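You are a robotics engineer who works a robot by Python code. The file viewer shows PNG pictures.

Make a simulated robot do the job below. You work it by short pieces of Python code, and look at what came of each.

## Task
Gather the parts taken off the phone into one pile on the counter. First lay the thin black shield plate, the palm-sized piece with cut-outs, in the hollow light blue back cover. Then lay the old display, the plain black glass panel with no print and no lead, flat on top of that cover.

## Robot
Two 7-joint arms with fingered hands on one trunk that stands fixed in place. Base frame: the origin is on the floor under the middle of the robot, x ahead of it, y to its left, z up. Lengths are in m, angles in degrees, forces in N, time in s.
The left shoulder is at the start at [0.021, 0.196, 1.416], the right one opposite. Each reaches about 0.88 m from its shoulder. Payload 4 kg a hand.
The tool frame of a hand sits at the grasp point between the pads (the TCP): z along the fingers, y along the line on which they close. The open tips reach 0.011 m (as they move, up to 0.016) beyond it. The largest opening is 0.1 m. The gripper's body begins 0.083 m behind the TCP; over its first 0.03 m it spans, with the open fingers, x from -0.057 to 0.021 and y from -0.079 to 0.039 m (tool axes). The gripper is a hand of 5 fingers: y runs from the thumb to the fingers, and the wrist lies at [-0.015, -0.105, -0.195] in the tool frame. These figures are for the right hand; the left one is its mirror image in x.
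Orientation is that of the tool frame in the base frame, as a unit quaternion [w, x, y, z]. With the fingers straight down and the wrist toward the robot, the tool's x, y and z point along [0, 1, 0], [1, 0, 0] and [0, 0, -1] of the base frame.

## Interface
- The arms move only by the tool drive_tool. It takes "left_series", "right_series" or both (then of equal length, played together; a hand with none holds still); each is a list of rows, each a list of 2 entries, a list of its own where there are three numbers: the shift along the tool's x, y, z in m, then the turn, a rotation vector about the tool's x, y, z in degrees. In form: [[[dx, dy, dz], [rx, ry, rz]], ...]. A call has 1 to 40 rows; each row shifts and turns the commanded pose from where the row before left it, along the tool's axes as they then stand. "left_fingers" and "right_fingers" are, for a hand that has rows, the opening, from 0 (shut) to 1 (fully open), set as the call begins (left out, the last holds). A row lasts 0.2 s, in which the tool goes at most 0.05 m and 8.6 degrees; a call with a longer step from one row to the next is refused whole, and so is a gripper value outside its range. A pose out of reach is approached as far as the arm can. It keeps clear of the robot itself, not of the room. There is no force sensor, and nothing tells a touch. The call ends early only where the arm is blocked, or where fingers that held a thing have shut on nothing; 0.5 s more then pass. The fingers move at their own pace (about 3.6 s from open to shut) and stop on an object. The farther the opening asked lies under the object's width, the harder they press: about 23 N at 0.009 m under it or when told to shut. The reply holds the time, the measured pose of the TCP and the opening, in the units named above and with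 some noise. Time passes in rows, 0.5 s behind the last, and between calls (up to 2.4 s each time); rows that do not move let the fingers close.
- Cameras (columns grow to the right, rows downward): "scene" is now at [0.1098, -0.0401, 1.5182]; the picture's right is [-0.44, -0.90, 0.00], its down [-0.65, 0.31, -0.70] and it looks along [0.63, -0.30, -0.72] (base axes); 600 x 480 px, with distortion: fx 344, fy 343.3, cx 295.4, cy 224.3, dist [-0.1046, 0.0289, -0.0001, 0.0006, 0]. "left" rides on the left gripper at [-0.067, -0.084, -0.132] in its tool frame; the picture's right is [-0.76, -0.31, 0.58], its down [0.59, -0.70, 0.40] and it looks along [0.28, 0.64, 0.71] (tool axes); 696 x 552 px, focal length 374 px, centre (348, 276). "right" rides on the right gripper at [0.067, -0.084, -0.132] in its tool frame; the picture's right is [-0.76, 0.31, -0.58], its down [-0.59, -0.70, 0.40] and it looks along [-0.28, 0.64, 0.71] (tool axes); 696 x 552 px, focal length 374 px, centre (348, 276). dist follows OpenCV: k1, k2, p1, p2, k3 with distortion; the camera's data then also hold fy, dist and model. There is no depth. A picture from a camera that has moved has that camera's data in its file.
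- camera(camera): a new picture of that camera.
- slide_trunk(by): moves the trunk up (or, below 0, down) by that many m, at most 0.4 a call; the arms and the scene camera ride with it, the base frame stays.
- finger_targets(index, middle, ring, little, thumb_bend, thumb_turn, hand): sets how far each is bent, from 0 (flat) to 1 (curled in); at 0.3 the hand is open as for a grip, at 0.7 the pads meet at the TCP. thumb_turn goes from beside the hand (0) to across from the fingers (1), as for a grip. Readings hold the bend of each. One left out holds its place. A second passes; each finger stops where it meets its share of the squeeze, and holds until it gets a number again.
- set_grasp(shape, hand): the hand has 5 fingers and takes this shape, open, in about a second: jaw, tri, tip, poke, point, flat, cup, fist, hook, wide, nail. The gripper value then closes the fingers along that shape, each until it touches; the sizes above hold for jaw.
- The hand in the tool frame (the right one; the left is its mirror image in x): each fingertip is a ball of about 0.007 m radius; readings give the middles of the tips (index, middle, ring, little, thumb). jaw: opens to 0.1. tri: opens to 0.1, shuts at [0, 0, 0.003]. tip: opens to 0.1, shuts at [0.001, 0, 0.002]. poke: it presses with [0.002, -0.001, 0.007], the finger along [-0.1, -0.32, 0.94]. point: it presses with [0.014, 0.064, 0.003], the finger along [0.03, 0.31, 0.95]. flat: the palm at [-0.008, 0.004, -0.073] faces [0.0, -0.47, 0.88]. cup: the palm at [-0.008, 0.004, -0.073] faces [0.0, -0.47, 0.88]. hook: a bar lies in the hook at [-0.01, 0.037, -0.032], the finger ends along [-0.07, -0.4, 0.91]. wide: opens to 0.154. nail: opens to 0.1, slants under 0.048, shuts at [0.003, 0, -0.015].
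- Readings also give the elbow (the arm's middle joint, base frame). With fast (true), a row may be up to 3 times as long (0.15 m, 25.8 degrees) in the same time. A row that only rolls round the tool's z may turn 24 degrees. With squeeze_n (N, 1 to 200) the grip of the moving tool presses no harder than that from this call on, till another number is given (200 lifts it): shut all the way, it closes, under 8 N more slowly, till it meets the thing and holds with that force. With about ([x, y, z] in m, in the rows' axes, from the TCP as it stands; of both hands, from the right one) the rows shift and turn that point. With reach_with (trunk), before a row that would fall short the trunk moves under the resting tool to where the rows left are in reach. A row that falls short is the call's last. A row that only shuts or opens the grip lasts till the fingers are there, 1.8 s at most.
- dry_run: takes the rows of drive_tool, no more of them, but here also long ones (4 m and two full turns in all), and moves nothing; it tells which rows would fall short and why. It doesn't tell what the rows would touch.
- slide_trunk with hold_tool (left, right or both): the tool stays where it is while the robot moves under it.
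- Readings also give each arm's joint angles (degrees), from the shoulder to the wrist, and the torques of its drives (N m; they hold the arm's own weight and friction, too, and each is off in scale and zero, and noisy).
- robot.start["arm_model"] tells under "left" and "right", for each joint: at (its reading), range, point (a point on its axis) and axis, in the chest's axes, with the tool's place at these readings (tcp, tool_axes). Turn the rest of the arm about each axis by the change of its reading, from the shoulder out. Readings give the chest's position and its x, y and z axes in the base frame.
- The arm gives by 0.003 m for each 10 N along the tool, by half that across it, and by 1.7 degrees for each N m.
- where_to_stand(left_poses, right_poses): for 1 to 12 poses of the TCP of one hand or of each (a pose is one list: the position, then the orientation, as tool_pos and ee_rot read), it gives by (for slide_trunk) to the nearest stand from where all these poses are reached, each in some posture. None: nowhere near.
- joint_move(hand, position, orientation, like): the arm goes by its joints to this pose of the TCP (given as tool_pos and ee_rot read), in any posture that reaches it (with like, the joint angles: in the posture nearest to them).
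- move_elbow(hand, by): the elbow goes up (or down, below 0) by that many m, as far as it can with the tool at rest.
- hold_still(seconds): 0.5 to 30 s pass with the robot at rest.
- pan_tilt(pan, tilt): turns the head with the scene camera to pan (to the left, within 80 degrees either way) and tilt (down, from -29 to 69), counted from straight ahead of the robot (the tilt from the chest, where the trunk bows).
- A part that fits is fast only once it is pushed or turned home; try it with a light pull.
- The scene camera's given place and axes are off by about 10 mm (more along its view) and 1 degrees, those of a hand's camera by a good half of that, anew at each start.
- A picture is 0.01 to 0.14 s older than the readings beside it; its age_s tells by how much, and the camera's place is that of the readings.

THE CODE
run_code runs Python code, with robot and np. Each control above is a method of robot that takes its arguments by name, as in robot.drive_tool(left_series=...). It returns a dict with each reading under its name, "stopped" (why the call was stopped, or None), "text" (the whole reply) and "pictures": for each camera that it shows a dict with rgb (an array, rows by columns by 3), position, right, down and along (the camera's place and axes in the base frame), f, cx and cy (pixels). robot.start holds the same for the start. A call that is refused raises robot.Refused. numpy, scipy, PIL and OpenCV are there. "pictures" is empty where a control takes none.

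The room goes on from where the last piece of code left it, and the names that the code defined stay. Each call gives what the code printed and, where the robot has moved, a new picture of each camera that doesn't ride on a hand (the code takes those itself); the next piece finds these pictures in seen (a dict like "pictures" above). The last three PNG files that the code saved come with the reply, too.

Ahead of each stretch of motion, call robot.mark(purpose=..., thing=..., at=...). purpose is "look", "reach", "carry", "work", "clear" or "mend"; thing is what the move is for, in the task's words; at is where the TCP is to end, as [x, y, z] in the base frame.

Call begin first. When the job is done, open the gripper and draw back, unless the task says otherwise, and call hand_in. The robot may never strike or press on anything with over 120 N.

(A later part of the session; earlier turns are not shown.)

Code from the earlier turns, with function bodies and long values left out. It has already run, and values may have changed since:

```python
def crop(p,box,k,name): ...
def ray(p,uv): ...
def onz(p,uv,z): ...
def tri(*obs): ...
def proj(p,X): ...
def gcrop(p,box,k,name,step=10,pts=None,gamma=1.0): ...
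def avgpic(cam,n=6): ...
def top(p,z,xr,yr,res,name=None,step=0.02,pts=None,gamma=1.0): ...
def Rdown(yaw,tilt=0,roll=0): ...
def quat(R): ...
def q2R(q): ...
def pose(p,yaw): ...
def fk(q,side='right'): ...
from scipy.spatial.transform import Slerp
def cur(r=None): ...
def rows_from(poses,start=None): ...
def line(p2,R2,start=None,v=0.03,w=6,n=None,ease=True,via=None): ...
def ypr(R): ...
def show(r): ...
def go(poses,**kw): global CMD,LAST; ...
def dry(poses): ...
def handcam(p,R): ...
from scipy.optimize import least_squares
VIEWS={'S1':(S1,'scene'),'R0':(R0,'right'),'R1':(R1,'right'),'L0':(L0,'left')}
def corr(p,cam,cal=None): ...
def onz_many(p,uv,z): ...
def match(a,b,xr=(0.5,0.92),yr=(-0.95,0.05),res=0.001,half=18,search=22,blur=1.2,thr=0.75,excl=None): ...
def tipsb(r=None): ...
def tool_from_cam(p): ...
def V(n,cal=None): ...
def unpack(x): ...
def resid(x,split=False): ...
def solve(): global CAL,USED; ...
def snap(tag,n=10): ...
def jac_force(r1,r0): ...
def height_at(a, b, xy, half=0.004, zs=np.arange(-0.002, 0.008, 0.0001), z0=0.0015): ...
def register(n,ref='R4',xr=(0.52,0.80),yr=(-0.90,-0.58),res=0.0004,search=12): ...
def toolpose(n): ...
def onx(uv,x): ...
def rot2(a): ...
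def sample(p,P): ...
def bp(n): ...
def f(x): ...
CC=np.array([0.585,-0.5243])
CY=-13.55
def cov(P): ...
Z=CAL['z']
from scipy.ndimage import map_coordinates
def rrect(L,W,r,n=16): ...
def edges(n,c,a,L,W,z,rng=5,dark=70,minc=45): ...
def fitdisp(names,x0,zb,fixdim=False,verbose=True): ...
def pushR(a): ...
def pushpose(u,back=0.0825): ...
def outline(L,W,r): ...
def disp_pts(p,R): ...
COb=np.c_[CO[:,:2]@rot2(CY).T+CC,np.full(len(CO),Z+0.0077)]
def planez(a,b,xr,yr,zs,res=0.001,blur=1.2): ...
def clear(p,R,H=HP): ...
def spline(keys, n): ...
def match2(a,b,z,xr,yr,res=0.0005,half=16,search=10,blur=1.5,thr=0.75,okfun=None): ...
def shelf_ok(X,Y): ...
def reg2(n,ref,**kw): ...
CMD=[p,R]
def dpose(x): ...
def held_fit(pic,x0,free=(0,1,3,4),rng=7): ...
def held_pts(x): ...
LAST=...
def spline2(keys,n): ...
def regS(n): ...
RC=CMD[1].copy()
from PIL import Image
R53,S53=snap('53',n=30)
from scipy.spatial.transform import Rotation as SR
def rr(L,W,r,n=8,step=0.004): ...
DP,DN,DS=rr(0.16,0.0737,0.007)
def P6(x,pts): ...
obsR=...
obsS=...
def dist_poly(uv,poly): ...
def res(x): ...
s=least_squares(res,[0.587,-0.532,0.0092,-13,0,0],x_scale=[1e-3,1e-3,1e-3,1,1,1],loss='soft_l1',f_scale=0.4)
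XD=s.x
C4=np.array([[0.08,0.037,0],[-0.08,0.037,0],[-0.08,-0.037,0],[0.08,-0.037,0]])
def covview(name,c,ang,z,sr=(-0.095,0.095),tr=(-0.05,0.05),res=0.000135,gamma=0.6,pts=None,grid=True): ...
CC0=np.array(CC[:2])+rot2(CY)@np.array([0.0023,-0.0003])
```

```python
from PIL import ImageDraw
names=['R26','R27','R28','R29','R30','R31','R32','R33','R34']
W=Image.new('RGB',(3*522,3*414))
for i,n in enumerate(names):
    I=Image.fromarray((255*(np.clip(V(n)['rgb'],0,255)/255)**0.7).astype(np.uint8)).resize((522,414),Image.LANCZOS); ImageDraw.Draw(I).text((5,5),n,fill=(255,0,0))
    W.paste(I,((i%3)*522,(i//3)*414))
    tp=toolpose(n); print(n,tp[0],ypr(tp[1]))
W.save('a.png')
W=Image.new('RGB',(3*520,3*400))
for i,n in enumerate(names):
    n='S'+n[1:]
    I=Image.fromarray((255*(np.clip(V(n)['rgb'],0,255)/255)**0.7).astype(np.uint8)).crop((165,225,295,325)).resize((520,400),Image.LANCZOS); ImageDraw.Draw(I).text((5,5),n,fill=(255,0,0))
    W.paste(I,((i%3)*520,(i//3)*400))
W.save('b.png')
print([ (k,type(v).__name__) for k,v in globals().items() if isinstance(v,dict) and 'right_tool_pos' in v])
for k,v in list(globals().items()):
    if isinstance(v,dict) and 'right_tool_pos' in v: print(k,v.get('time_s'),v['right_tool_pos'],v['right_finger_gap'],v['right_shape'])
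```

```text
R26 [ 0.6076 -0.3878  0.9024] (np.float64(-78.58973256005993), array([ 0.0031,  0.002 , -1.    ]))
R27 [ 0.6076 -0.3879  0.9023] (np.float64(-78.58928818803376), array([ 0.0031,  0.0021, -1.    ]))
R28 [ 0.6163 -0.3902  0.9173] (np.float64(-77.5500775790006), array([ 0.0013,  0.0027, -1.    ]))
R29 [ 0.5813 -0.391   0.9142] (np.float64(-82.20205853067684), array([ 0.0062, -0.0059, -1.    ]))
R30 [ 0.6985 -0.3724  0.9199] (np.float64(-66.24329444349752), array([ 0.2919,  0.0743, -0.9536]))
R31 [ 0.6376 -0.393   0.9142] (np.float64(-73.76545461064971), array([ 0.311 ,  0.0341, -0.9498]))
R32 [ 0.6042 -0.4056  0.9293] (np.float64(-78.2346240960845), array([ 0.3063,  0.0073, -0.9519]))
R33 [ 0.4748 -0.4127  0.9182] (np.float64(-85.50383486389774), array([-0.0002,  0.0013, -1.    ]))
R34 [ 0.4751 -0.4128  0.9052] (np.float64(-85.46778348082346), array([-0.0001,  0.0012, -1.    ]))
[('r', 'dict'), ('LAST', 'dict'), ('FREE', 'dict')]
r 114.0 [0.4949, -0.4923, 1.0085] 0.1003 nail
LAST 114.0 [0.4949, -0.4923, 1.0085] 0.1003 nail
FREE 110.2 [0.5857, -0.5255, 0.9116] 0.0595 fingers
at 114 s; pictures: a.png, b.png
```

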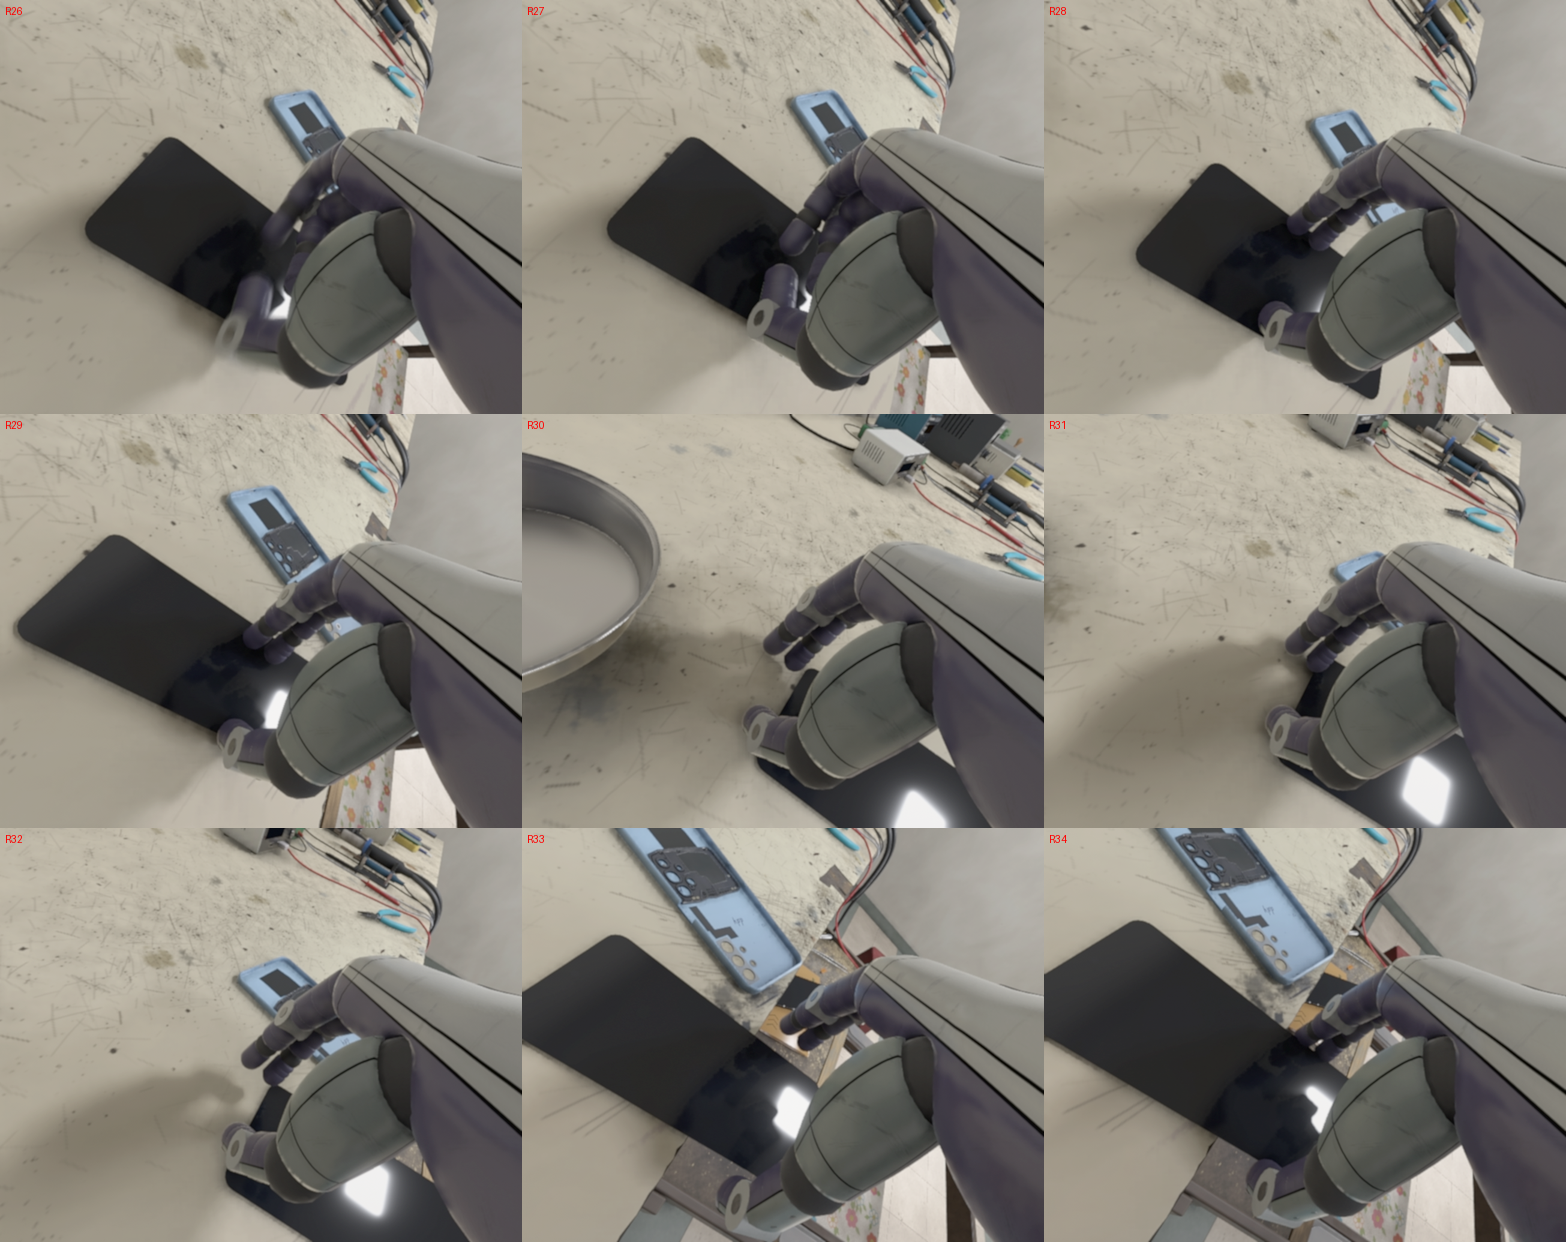

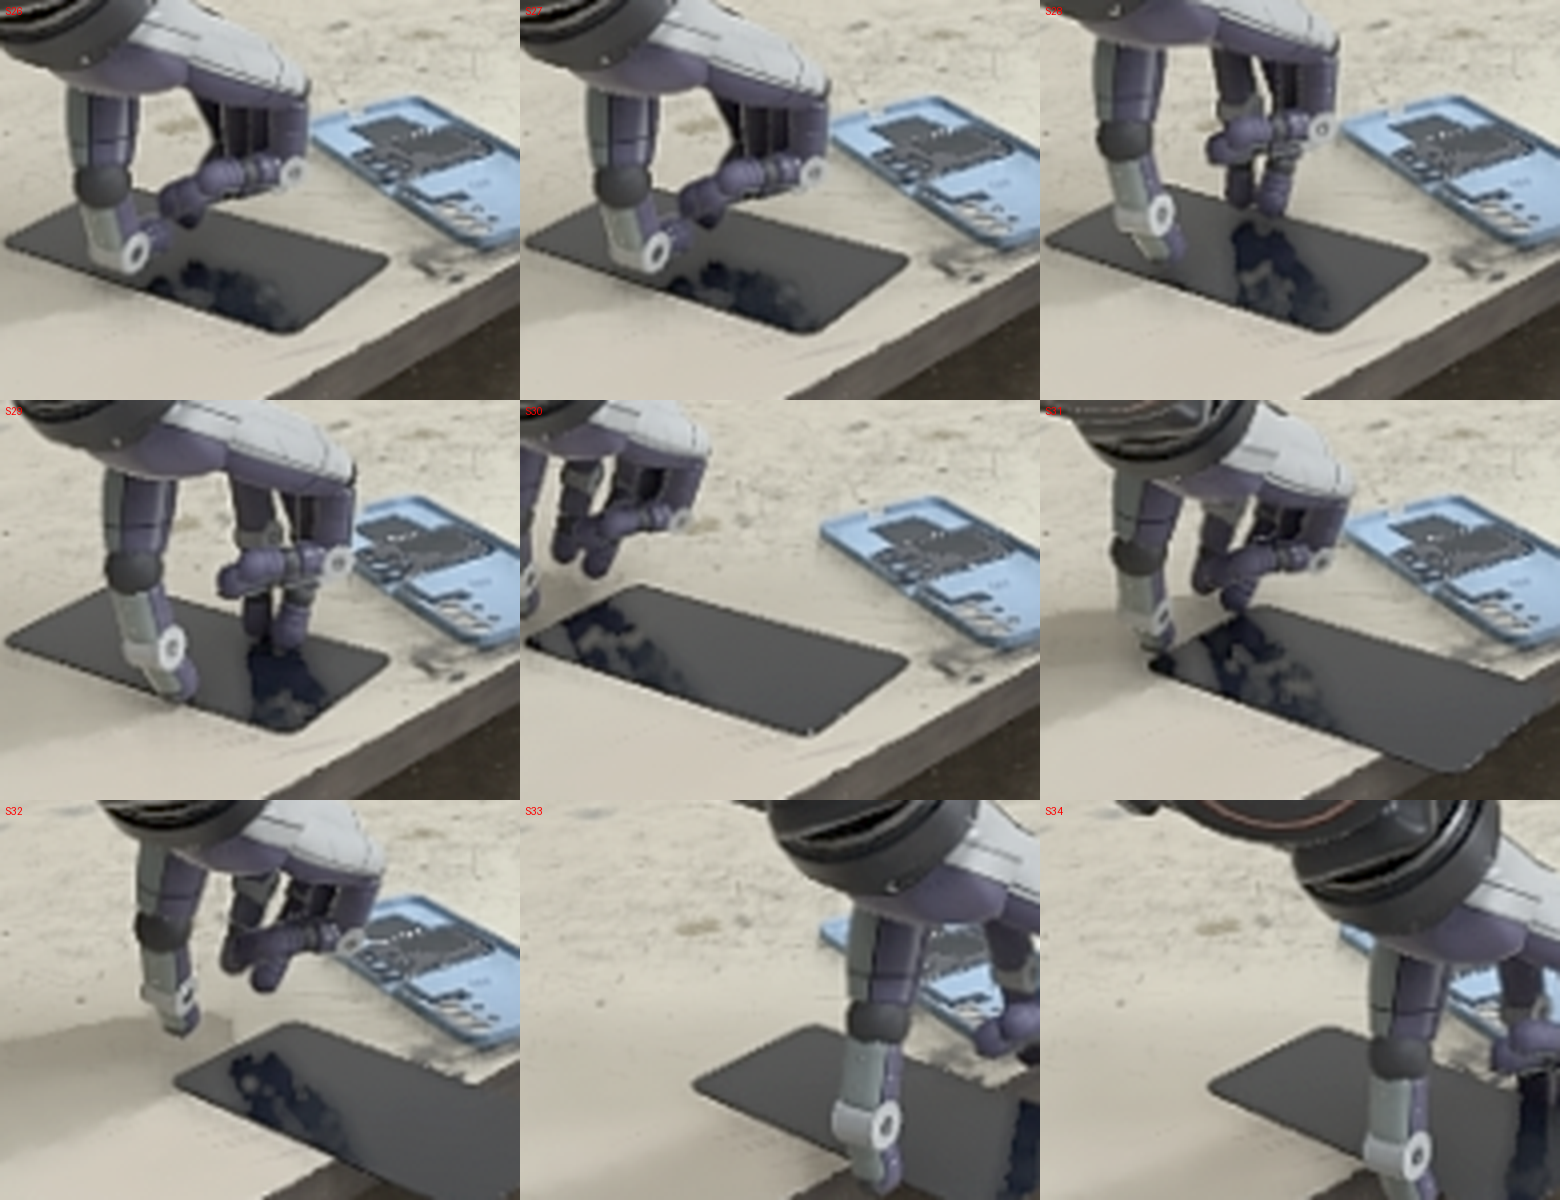

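```python
def dfr(s,t,h): 
    xy=XD[:2]+rot2(XD[3])@np.array([s,t]); return np.array([xy[0],xy[1],Z+h])
def todf(P):
    P=np.asarray(P); st=(P[...,:2]-XD[:2])@rot2(XD[3]); return np.concatenate([st,P[...,2:3]-Z],-1)
RN=Rdown(-101.06,0.35,16.0)
tipI=np.array(LAST['right_fingertips'][0]); 
OFF=np.array([-0.0013,0.0003,-0.0008])
ball=dfr(0.0838,0.027,0.0077+0.0075+0.007)
TH=ball-RN@tipI-OFF
print(TH)
for t in LAST['right_fingertips']: print(todf(TH+OFF+RN@np.array(t)))
wr=TH+RN@np.array([-0.015,-0.105,-0.195]); print('wrist',wr,proj(V('S53'),np.array([wr,wr+[0,0.05,0.07]])))
a=CMD[0].copy(); c=TH+np.array([-0.02,0,0.06])
sl=Slerp([0,1],SR.from_matrix([RC,RN]))
ss=[0.5-0.5*np.cos(np.pi*k/12) for k in range(1,13)]
posesN=[((1-s)**2*a+2*s*(1-s)*c+s*s*TH, sl(s).as_matrix()) for s in ss]
print(np.round([p for p,_ in posesN],3))
dry(posesN)
```

```text
[ 0.6871 -0.4734  0.9237]
[0.0838 0.027  0.0222]
[0.0614 0.0931 0.0514]
[0.0446 0.0966 0.0547]
[0.0336 0.0952 0.0591]
[0.076  0.141  0.0194]
wrist [ 0.6402 -0.3584  1.1076] [[173.0533 168.4367]
 [137.0273 122.1216]]
[[ 0.501 -0.489  1.009]
 [ 0.517 -0.488  1.006]
 [ 0.542 -0.486  1.002]
 [ 0.572 -0.483  0.995]
 [ 0.602 -0.48   0.986]
 [ 0.629 -0.478  0.975]
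 [ 0.651 -0.476  0.964]
 [ 0.668 -0.474  0.952]
 [ 0.678 -0.474  0.941]
 [ 0.684 -0.474  0.932]
 [ 0.686 -0.473  0.926]
 [ 0.687 -0.473  0.924]]
every row is in reach
right fingertips at the last pose, as now bent (base frame): [[0.677, -0.529, 0.924], [0.672, -0.46, 0.952], [0.657, -0.452, 0.956], [0.646, -0.45, 0.96], [0.699, -0.418, 0.92]]
at 114 s; pictures: scene
```

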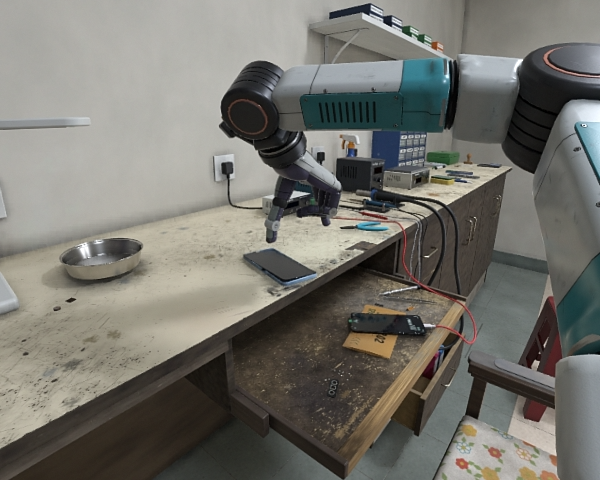

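```python
robot.mark(purpose='mend',thing='old display',at=[float(v) for v in TH])
r=go(posesN)
FREE=LAST
R54,S54=snap('54',n=20)
register('R54',ref='R2',xr=(0.52,0.85),yr=(-0.9,-0.6),res=0.0005); regS('S54')
tp=toolpose('R54'); tipI=np.array(LAST['right_fingertips'][0]); bc=tp[0]+tp[1]@tipI
print('true',tp[0],'ball',todf(bc))
def ballpts(v,c,r=0.0075):
    d=c-np.array(v['position']); d/=np.linalg.norm(d); e1=np.cross(d,[0,0,1]); e1/=np.linalg.norm(e1); e2=np.cross(d,e1)
    a=np.linspace(0,2*np.pi,24,endpoint=False); return np.array(proj(v,c+r*(np.cos(a)[:,None]*e1+np.sin(a)[:,None]*e2)))
gcrop(R54,(310,160,540,340),6,'a.png',gamma=0.6,pts=ballpts(V('R54'),bc))
covview('R54',XD[:2],XD[3],Z+0.0077).save('b.png')
gcrop(S54,(220,225,326,294),13,'c.png',gamma=0.7,pts=ballpts(V('S54'),bc))
```

```text
t 116.9 stopped None pos [ 0.6856 -0.4754  0.9232] yaw/z (np.float64(-100.84367626376716), array([ 0.2683, -0.0455, -0.9623])) gap 0.1003
 tips tool [ 0.001   0.0556 -0.0005] [-0.0004 -0.0586  0.0027]  base [ 0.676  -0.5302  0.9236] [ 0.697  -0.4179  0.9208]
 q [-44.8, 141.3, 40.1, 64.7, 85.5, -82.7, 123.8] tq [17.14, 6.66, 4.52, -4.18, -0.87, -0.03, 0.27] elbow [0.3252, -0.3975, 1.1511] bend [0.3, 0.92, 0.94, 0.96, 0.27, 0.98]
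 chest [0.0602, 0.0004, 1.0161] [0.9797, 0.0, -0.2004]  cmd [ 0.6871 -0.4734  0.9237]
cam-derived [ 0.6847 -0.4733  0.9227] (np.float64(-100.71060118525108), array([ 0.2706, -0.0452, -0.9616]))
R54 94 [ 0.0008  0.0002  0.0001 -0.0014 -0.0009  0.0001] 0.13287321534565308
S54 119 [-0.0002  0.0003  0.0005  0.0001  0.0001 -0.0004]
true [ 0.6856 -0.4733  0.9229] ball [0.084  0.0268 0.0223]
at 117 s; pictures: scene, a.png, b.png, c.png
```

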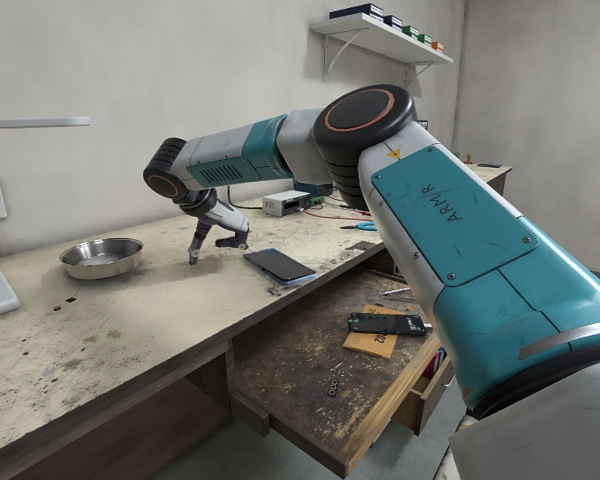

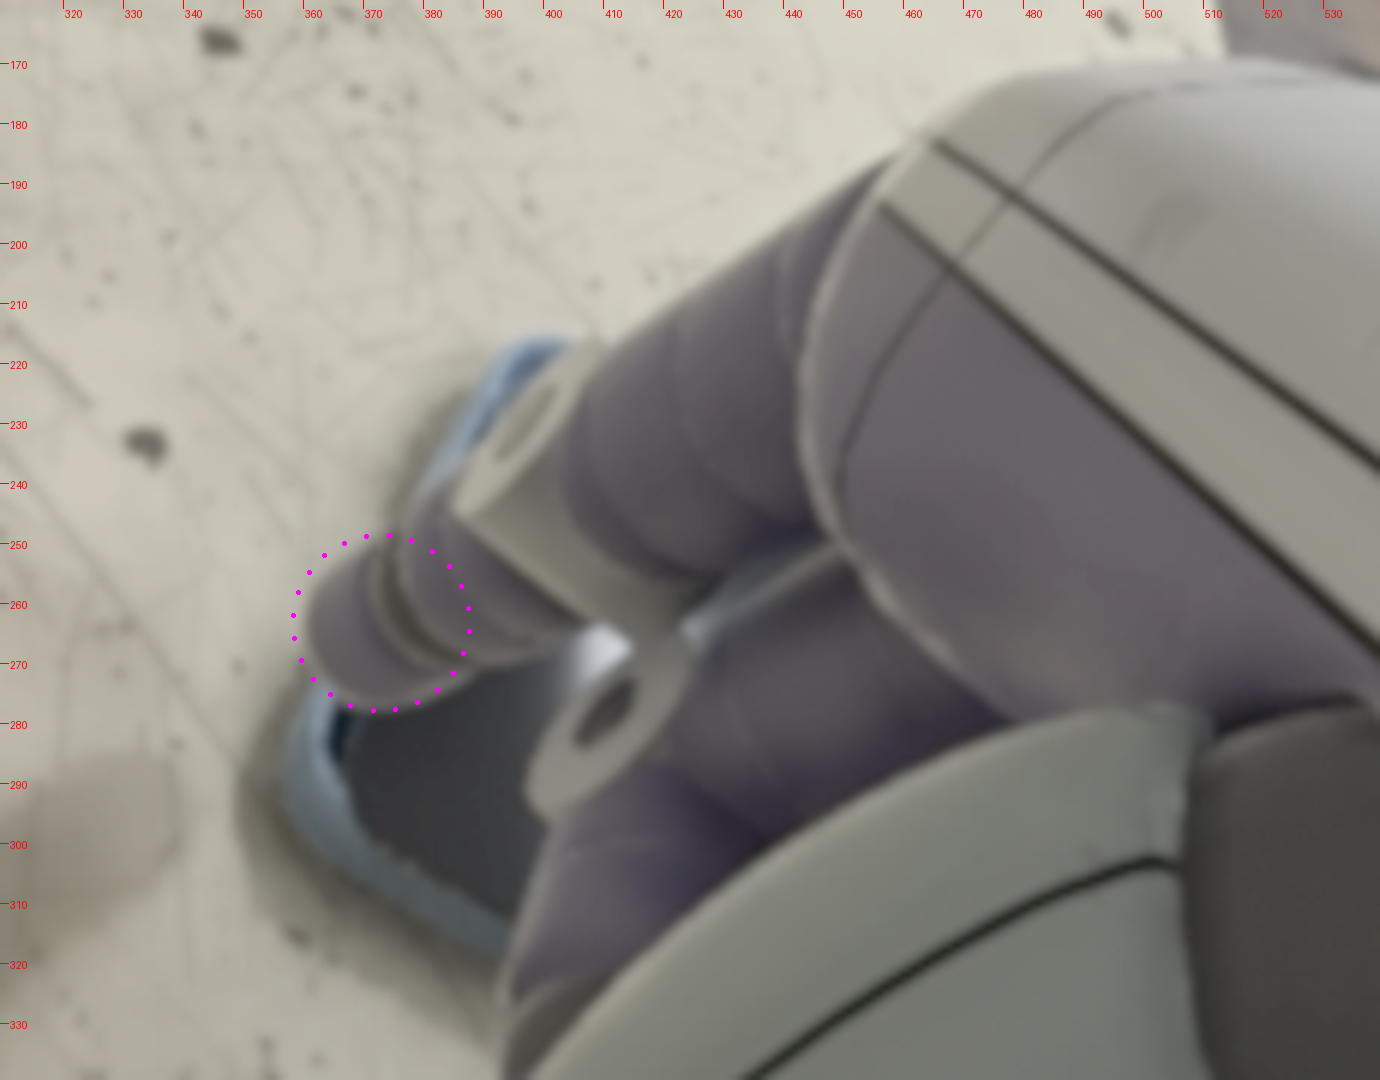

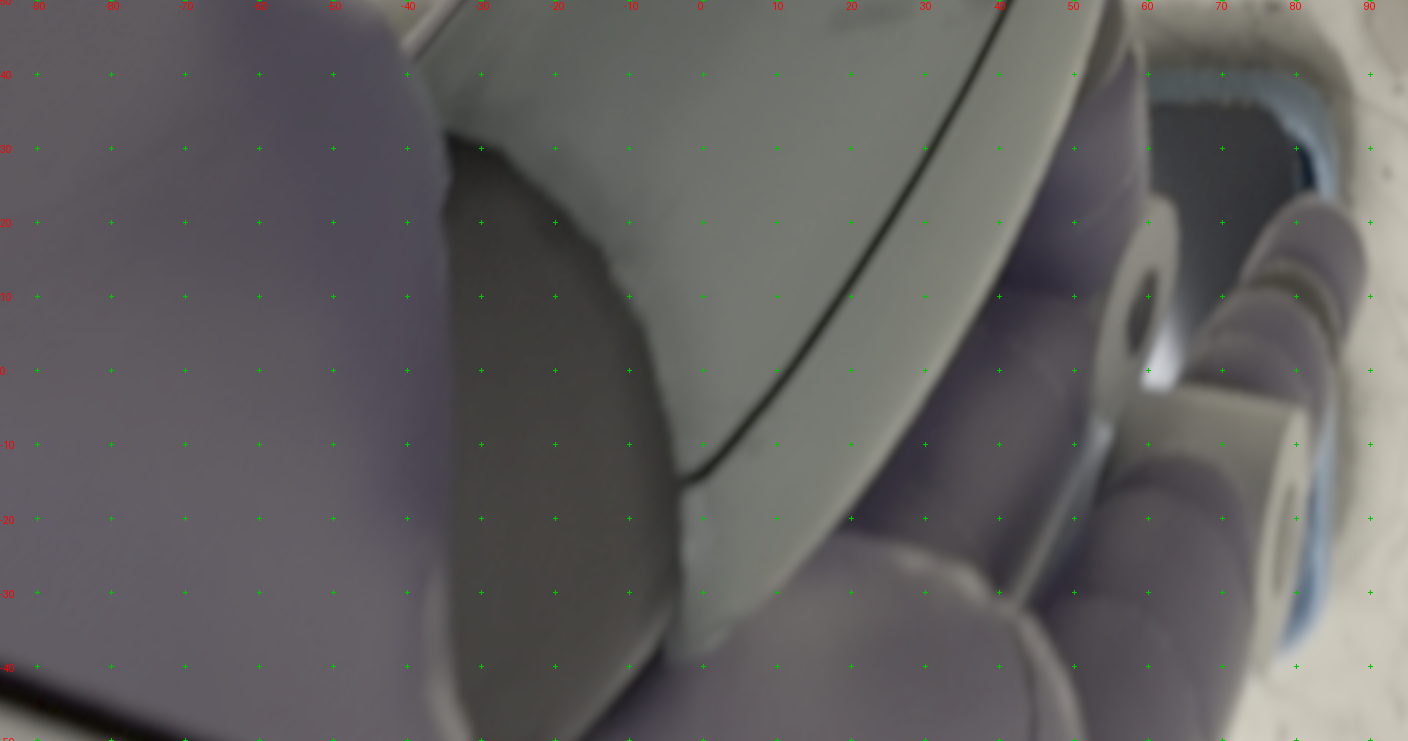

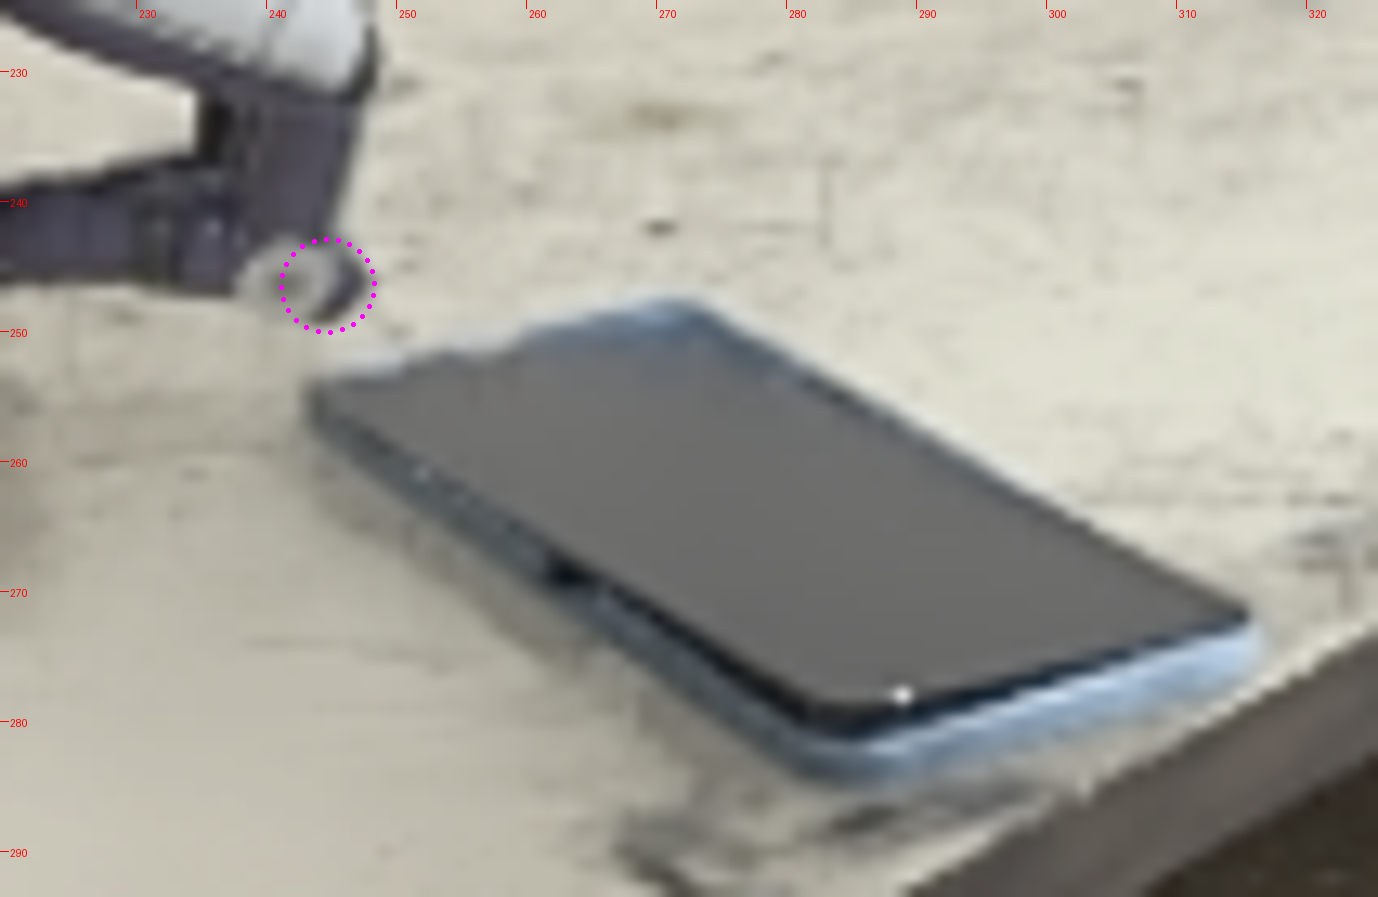

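```python
R55,S55=snap('55',n=60)
register('R55',ref='R2',xr=(0.52,0.85),yr=(-0.9,-0.6),res=0.0005); regS('S55')
import cv2
def sharp(p,box,k,gamma=0.6,amt=1.2,sig=1.2,lo=0,hi=255):
    im=p['rgb'].astype(np.float32); bl=cv2.GaussianBlur(im,(0,0),sig); im=im+amt*(im-bl)
    im=im[box[1]:box[3],box[0]:box[2]]; im=cv2.resize(im,None,fx=k,fy=k,interpolation=cv2.INTER_CUBIC)
    return Image.fromarray((255*np.clip((im-lo)/(hi-lo),0,1)**gamma).astype(np.uint8))
sharp(R55,(345,262,410,330),17,lo=8,hi=150).save('a.png')
sharp(S55,(238,243,282,275),30,lo=20,hi=200,gamma=0.9,amt=0.6,sig=0.9).save('b.png')
print(todf(np.array(V('R55')['position'])))
gcrop(R55,(345,262,410,330),17,'c.png',gamma=0.5,pts=np.vstack([proj(V('R55'),P6(XD,DP)),proj(V('R55'),P6(XD,DP-[0,0,0.0015]))]))
```

```text
cam-derived [ 0.6847 -0.4733  0.9227] (np.float64(-100.71060118525108), array([ 0.2706, -0.0452, -0.9616]))
R55 94 [ 0.0008  0.0002  0.0001 -0.0014 -0.0009  0.0001] 0.12635998169484575
S55 119 [-0.0002  0.0003  0.0006  0.0001  0.0001 -0.0003]
[0.0985 0.1594 0.1608]
at 117 s; pictures: a.png, b.png, c.png
```

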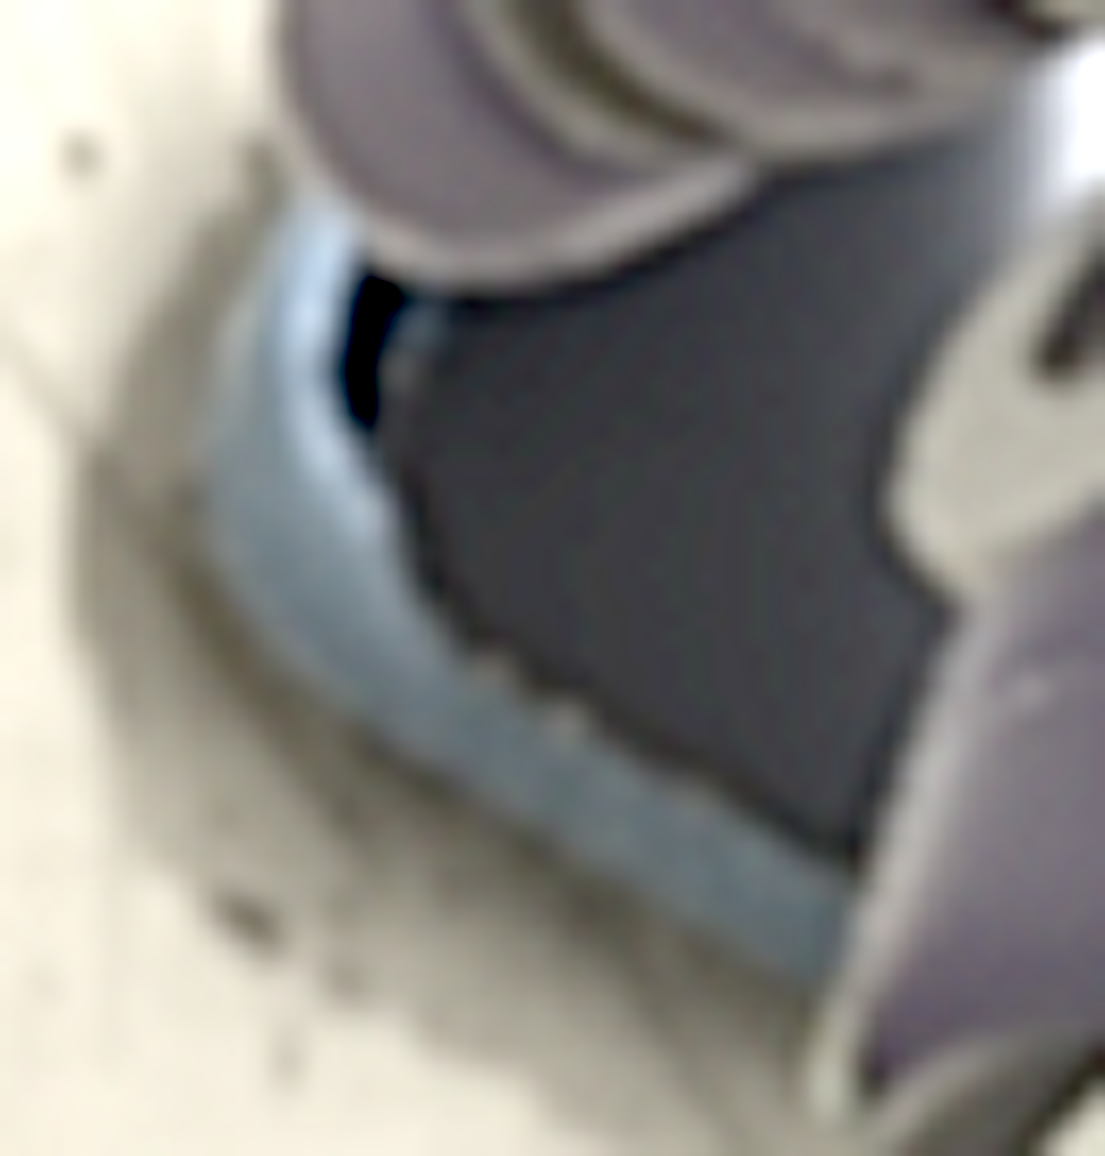

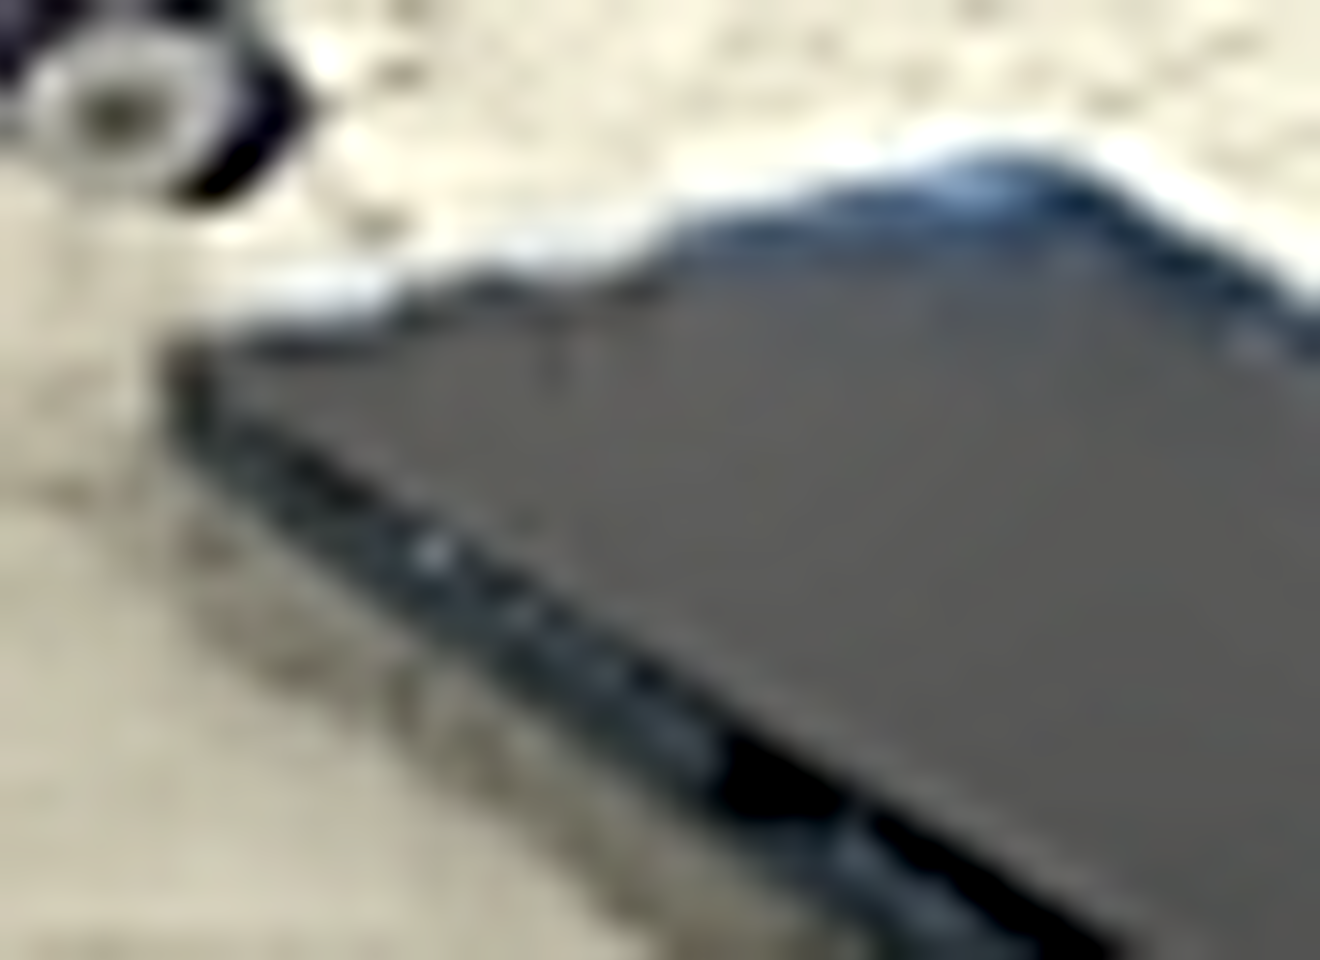

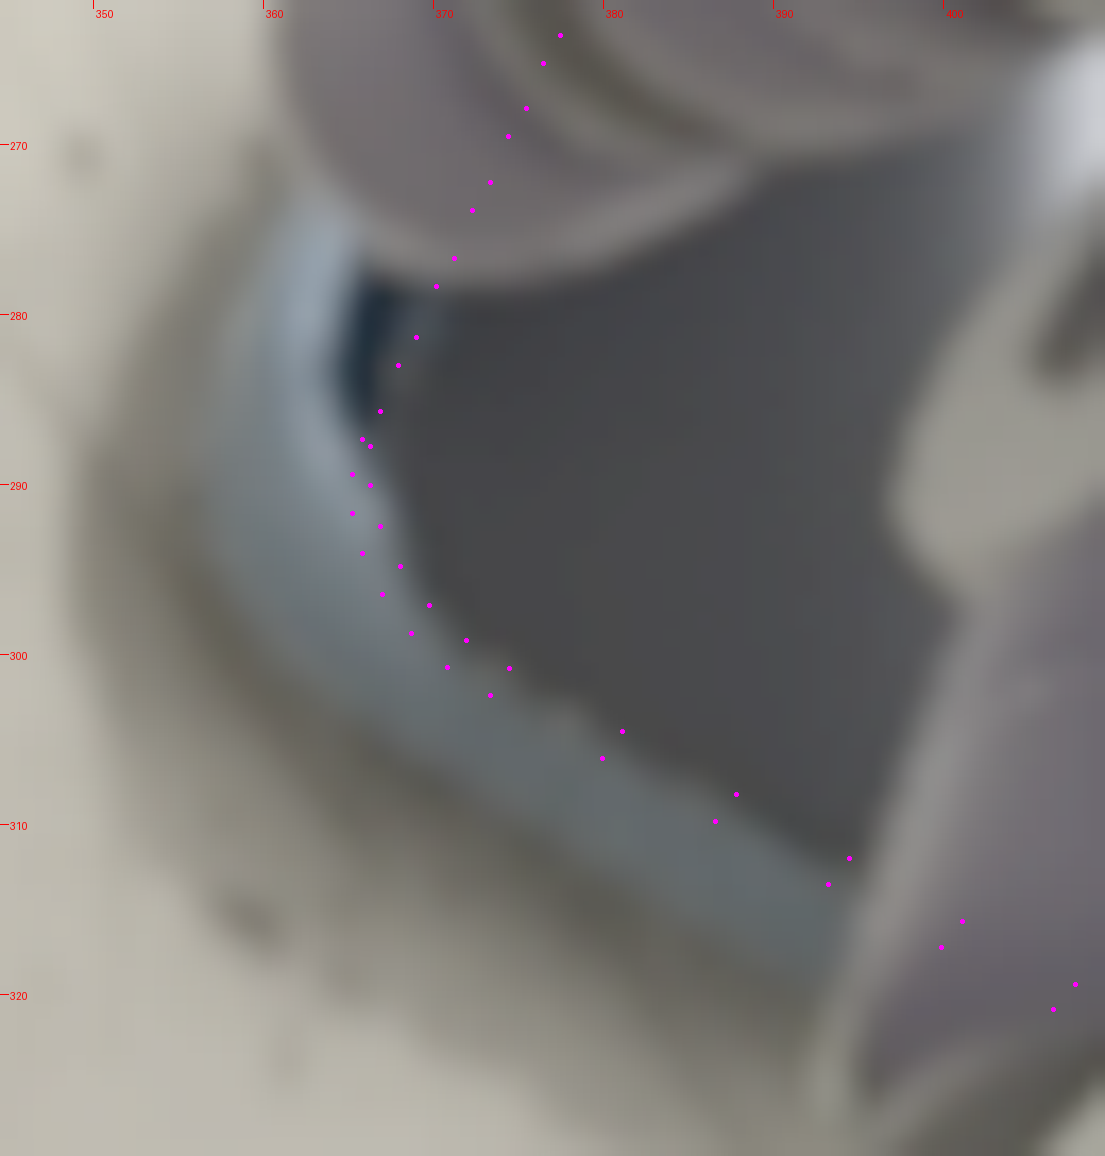

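```python
def dmove(ds,dt,dz):
    xy=rot2(XD[3])@np.array([ds,dt]); return CMD[0]+np.array([xy[0],xy[1],dz])
def look(tag,n=20):
    Rr,Ss=snap(tag,n=n)
    register('R'+tag,ref='R2',xr=(0.52,0.85),yr=(-0.9,-0.6),res=0.0005); regS('S'+tag)
    tp=toolpose('R'+tag); bc=tp[0]+tp[1]@np.array(LAST['right_fingertips'][0])
    print('true',tp[0],'ball',todf(bc),'thumb',todf(tp[0]+tp[1]@np.array(LAST['right_fingertips'][4])))
    gcrop(Rr,(330,195,450,335),8,'a.png',gamma=0.6)
    covview('R'+tag,XD[:2],XD[3],Z+0.0077,sr=(0.03,0.10),tr=(-0.045,0.055),res=0.0001).save('b.png')
    gcrop(Ss,(220,225,326,294),13,'c.png',gamma=0.7)
    return Rr,Ss
T2=dmove(-0.0004,0.0005,-0.0083)
robot.mark(purpose='mend',thing='old display',at=[float(v) for v in T2])
r=go(line(T2,RN,n=5))
jac_force(LAST,FREE)
R56,S56=look('56')
```

```text
t 118.2 stopped None pos [ 0.6862 -0.4738  0.9134] yaw/z (np.float64(-100.84367626376716), array([ 0.2683, -0.0455, -0.9623])) gap 0.1003
 tips tool [ 0.001   0.0556 -0.0005] [-0.0004 -0.0586  0.0027]  base [ 0.6766 -0.5286  0.9138] [ 0.6976 -0.4163  0.911 ]
 q [-45.2, 141.1, 39.9, 65.5, 85.2, -82.1, 124.8] tq [17.69, 5.64, 4.48, -3.82, -0.84, -0.17, 0.23] elbow [0.3262, -0.3947, 1.1467] bend [0.3, 0.92, 0.94, 0.96, 0.27, 0.98]
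 chest [0.0602, 0.0005, 1.0161] [0.9797, 0.0, -0.2005]  cmd [ 0.6869 -0.4729  0.9154]
Jz [ 0.6061  0.1522  0.1999 -0.2188 -0.1194  0.0021  0.0178] dtau [ 0.55 -1.02 -0.04  0.36  0.03 -0.14 -0.04] F ext [ 0.8849 -0.0159 -0.253 ]
cam-derived [ 0.6862 -0.4723  0.9165] (np.float64(-100.70756146373934), array([ 0.27  , -0.0472, -0.9617]))
R56 82 [-0.0011 -0.0004 -0.0022  0.0005 -0.0005  0.0005] 0.15440338563331366
S56 116 [-0.0002  0.0002  0.0007  0.0002  0.0003 -0.0003]
true [ 0.6852 -0.4726  0.9142] ball [0.0835 0.0274 0.0136] thumb [0.0749 0.1413 0.0106]
at 118 s; pictures: scene, a.png, b.png, c.png
```

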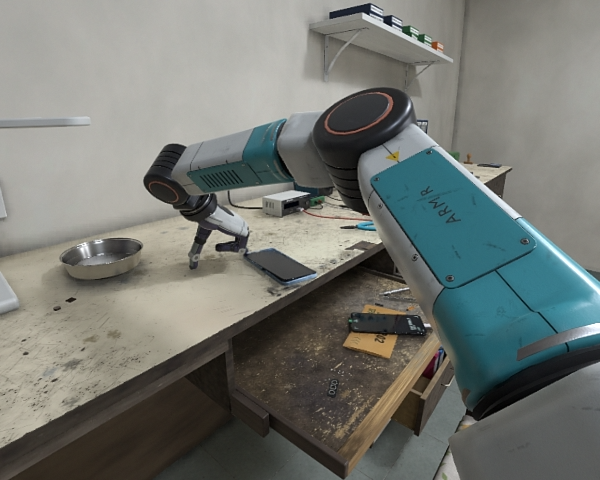

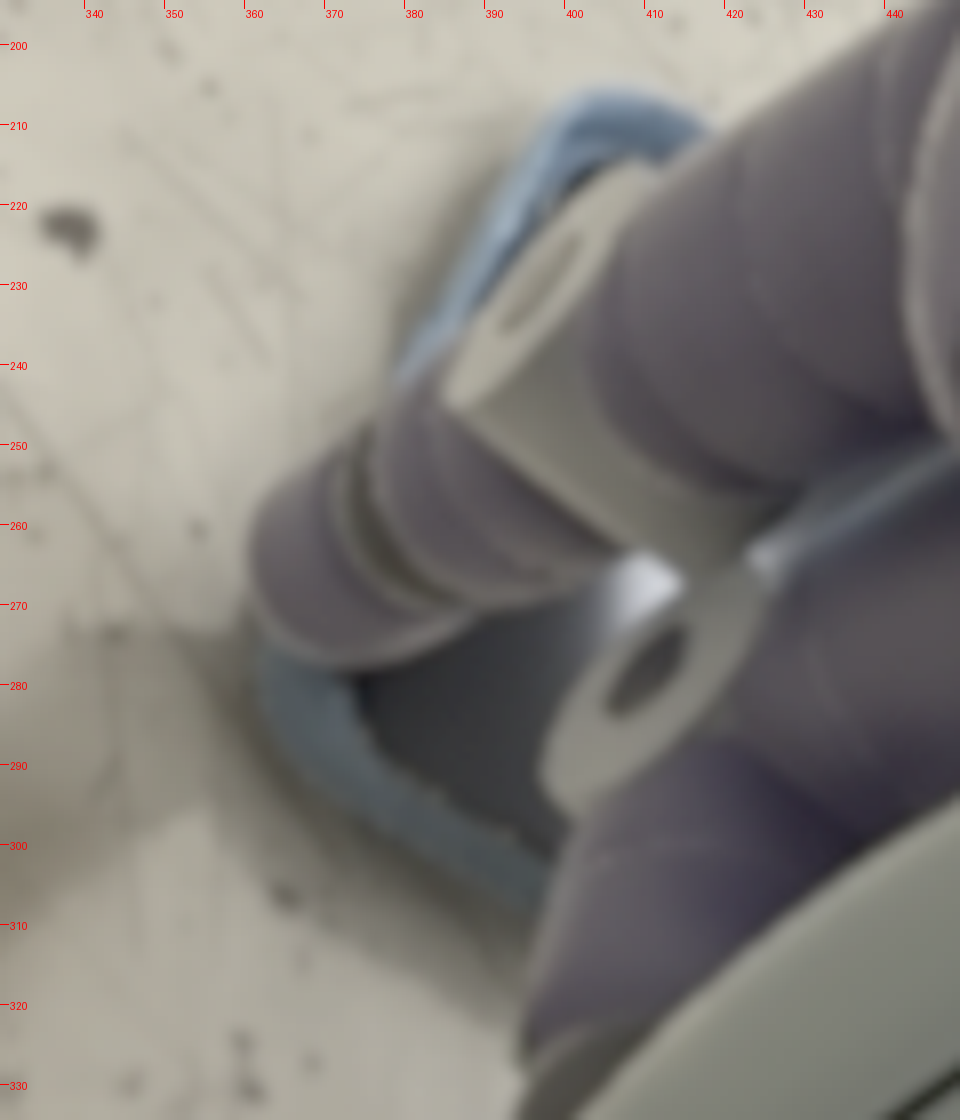

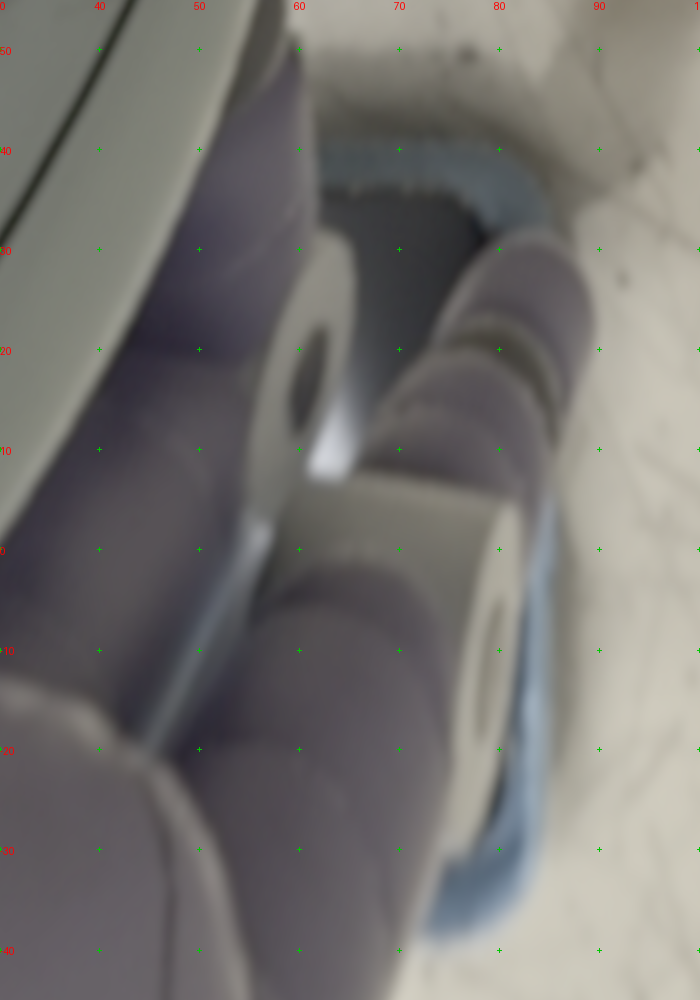

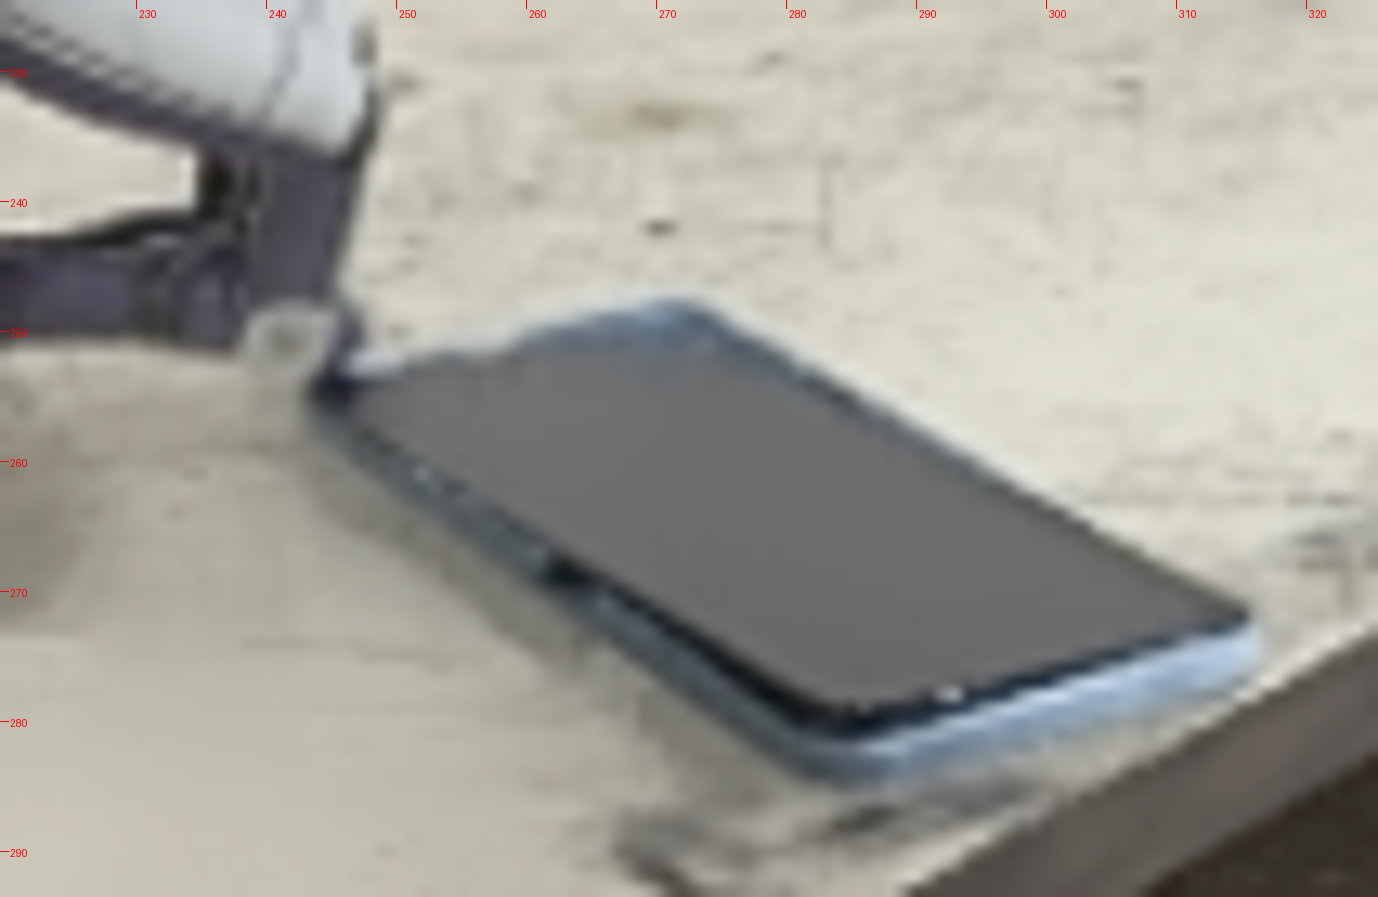

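```python
R57,S57=look('57',n=40)
def shift(a,b,box):
    A=a['rgb'].astype(np.float32).mean(2); B=b['rgb'].astype(np.float32).mean(2)
    A=A[box[1]:box[3],box[0]:box[2]]; B=B[box[1]:box[3],box[0]:box[2]]
    w=np.eye(2,3,dtype=np.float32); cc,w=cv2.findTransformECC(A,B,w,cv2.MOTION_TRANSLATION,(3,100,1e-6),None,1); return w[:,2],cc
print('finger',shift(R55,R57,(368,252,392,269)),'knuckle',shift(R55,R57,(392,232,425,258)))
a=covview('R55',XD[:2],XD[3],Z+0.0077,sr=(0.05,0.095),tr=(-0.045,0.05),res=0.0001); b=covview('R57',XD[:2],XD[3],Z+0.0077,sr=(0.05,0.095),tr=(-0.045,0.05),res=0.0001)
W=Image.new('RGB',(a.width*2,a.height)); W.paste(a,(0,0)); W.paste(b,(a.width,0)); W.save('b.png')
sharp(S57,(180,235,260,280),17,lo=20,hi=220,gamma=0.9,amt=0.5,sig=0.9).save('a.png')
```

```text
cam-derived [ 0.6862 -0.4723  0.9165] (np.float64(-100.70756146373934), array([ 0.27  , -0.0472, -0.9617]))
R57 82 [-0.0011 -0.0003 -0.0022  0.0005 -0.0005  0.0005] 0.1614474091805747
S57 115 [-0.0002  0.0002  0.0007  0.0003  0.0003 -0.0003]
true [ 0.6852 -0.4726  0.9142] ball [0.0835 0.0274 0.0136] thumb [0.0749 0.1413 0.0106]
finger (array([0.0596, 0.1369], dtype=float32), 0.9845290658035315) knuckle (array([ 0.0698, -0.0002], dtype=float32), 0.9977626604885367)
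at 118 s; pictures: c.png, b.png, a.png
```

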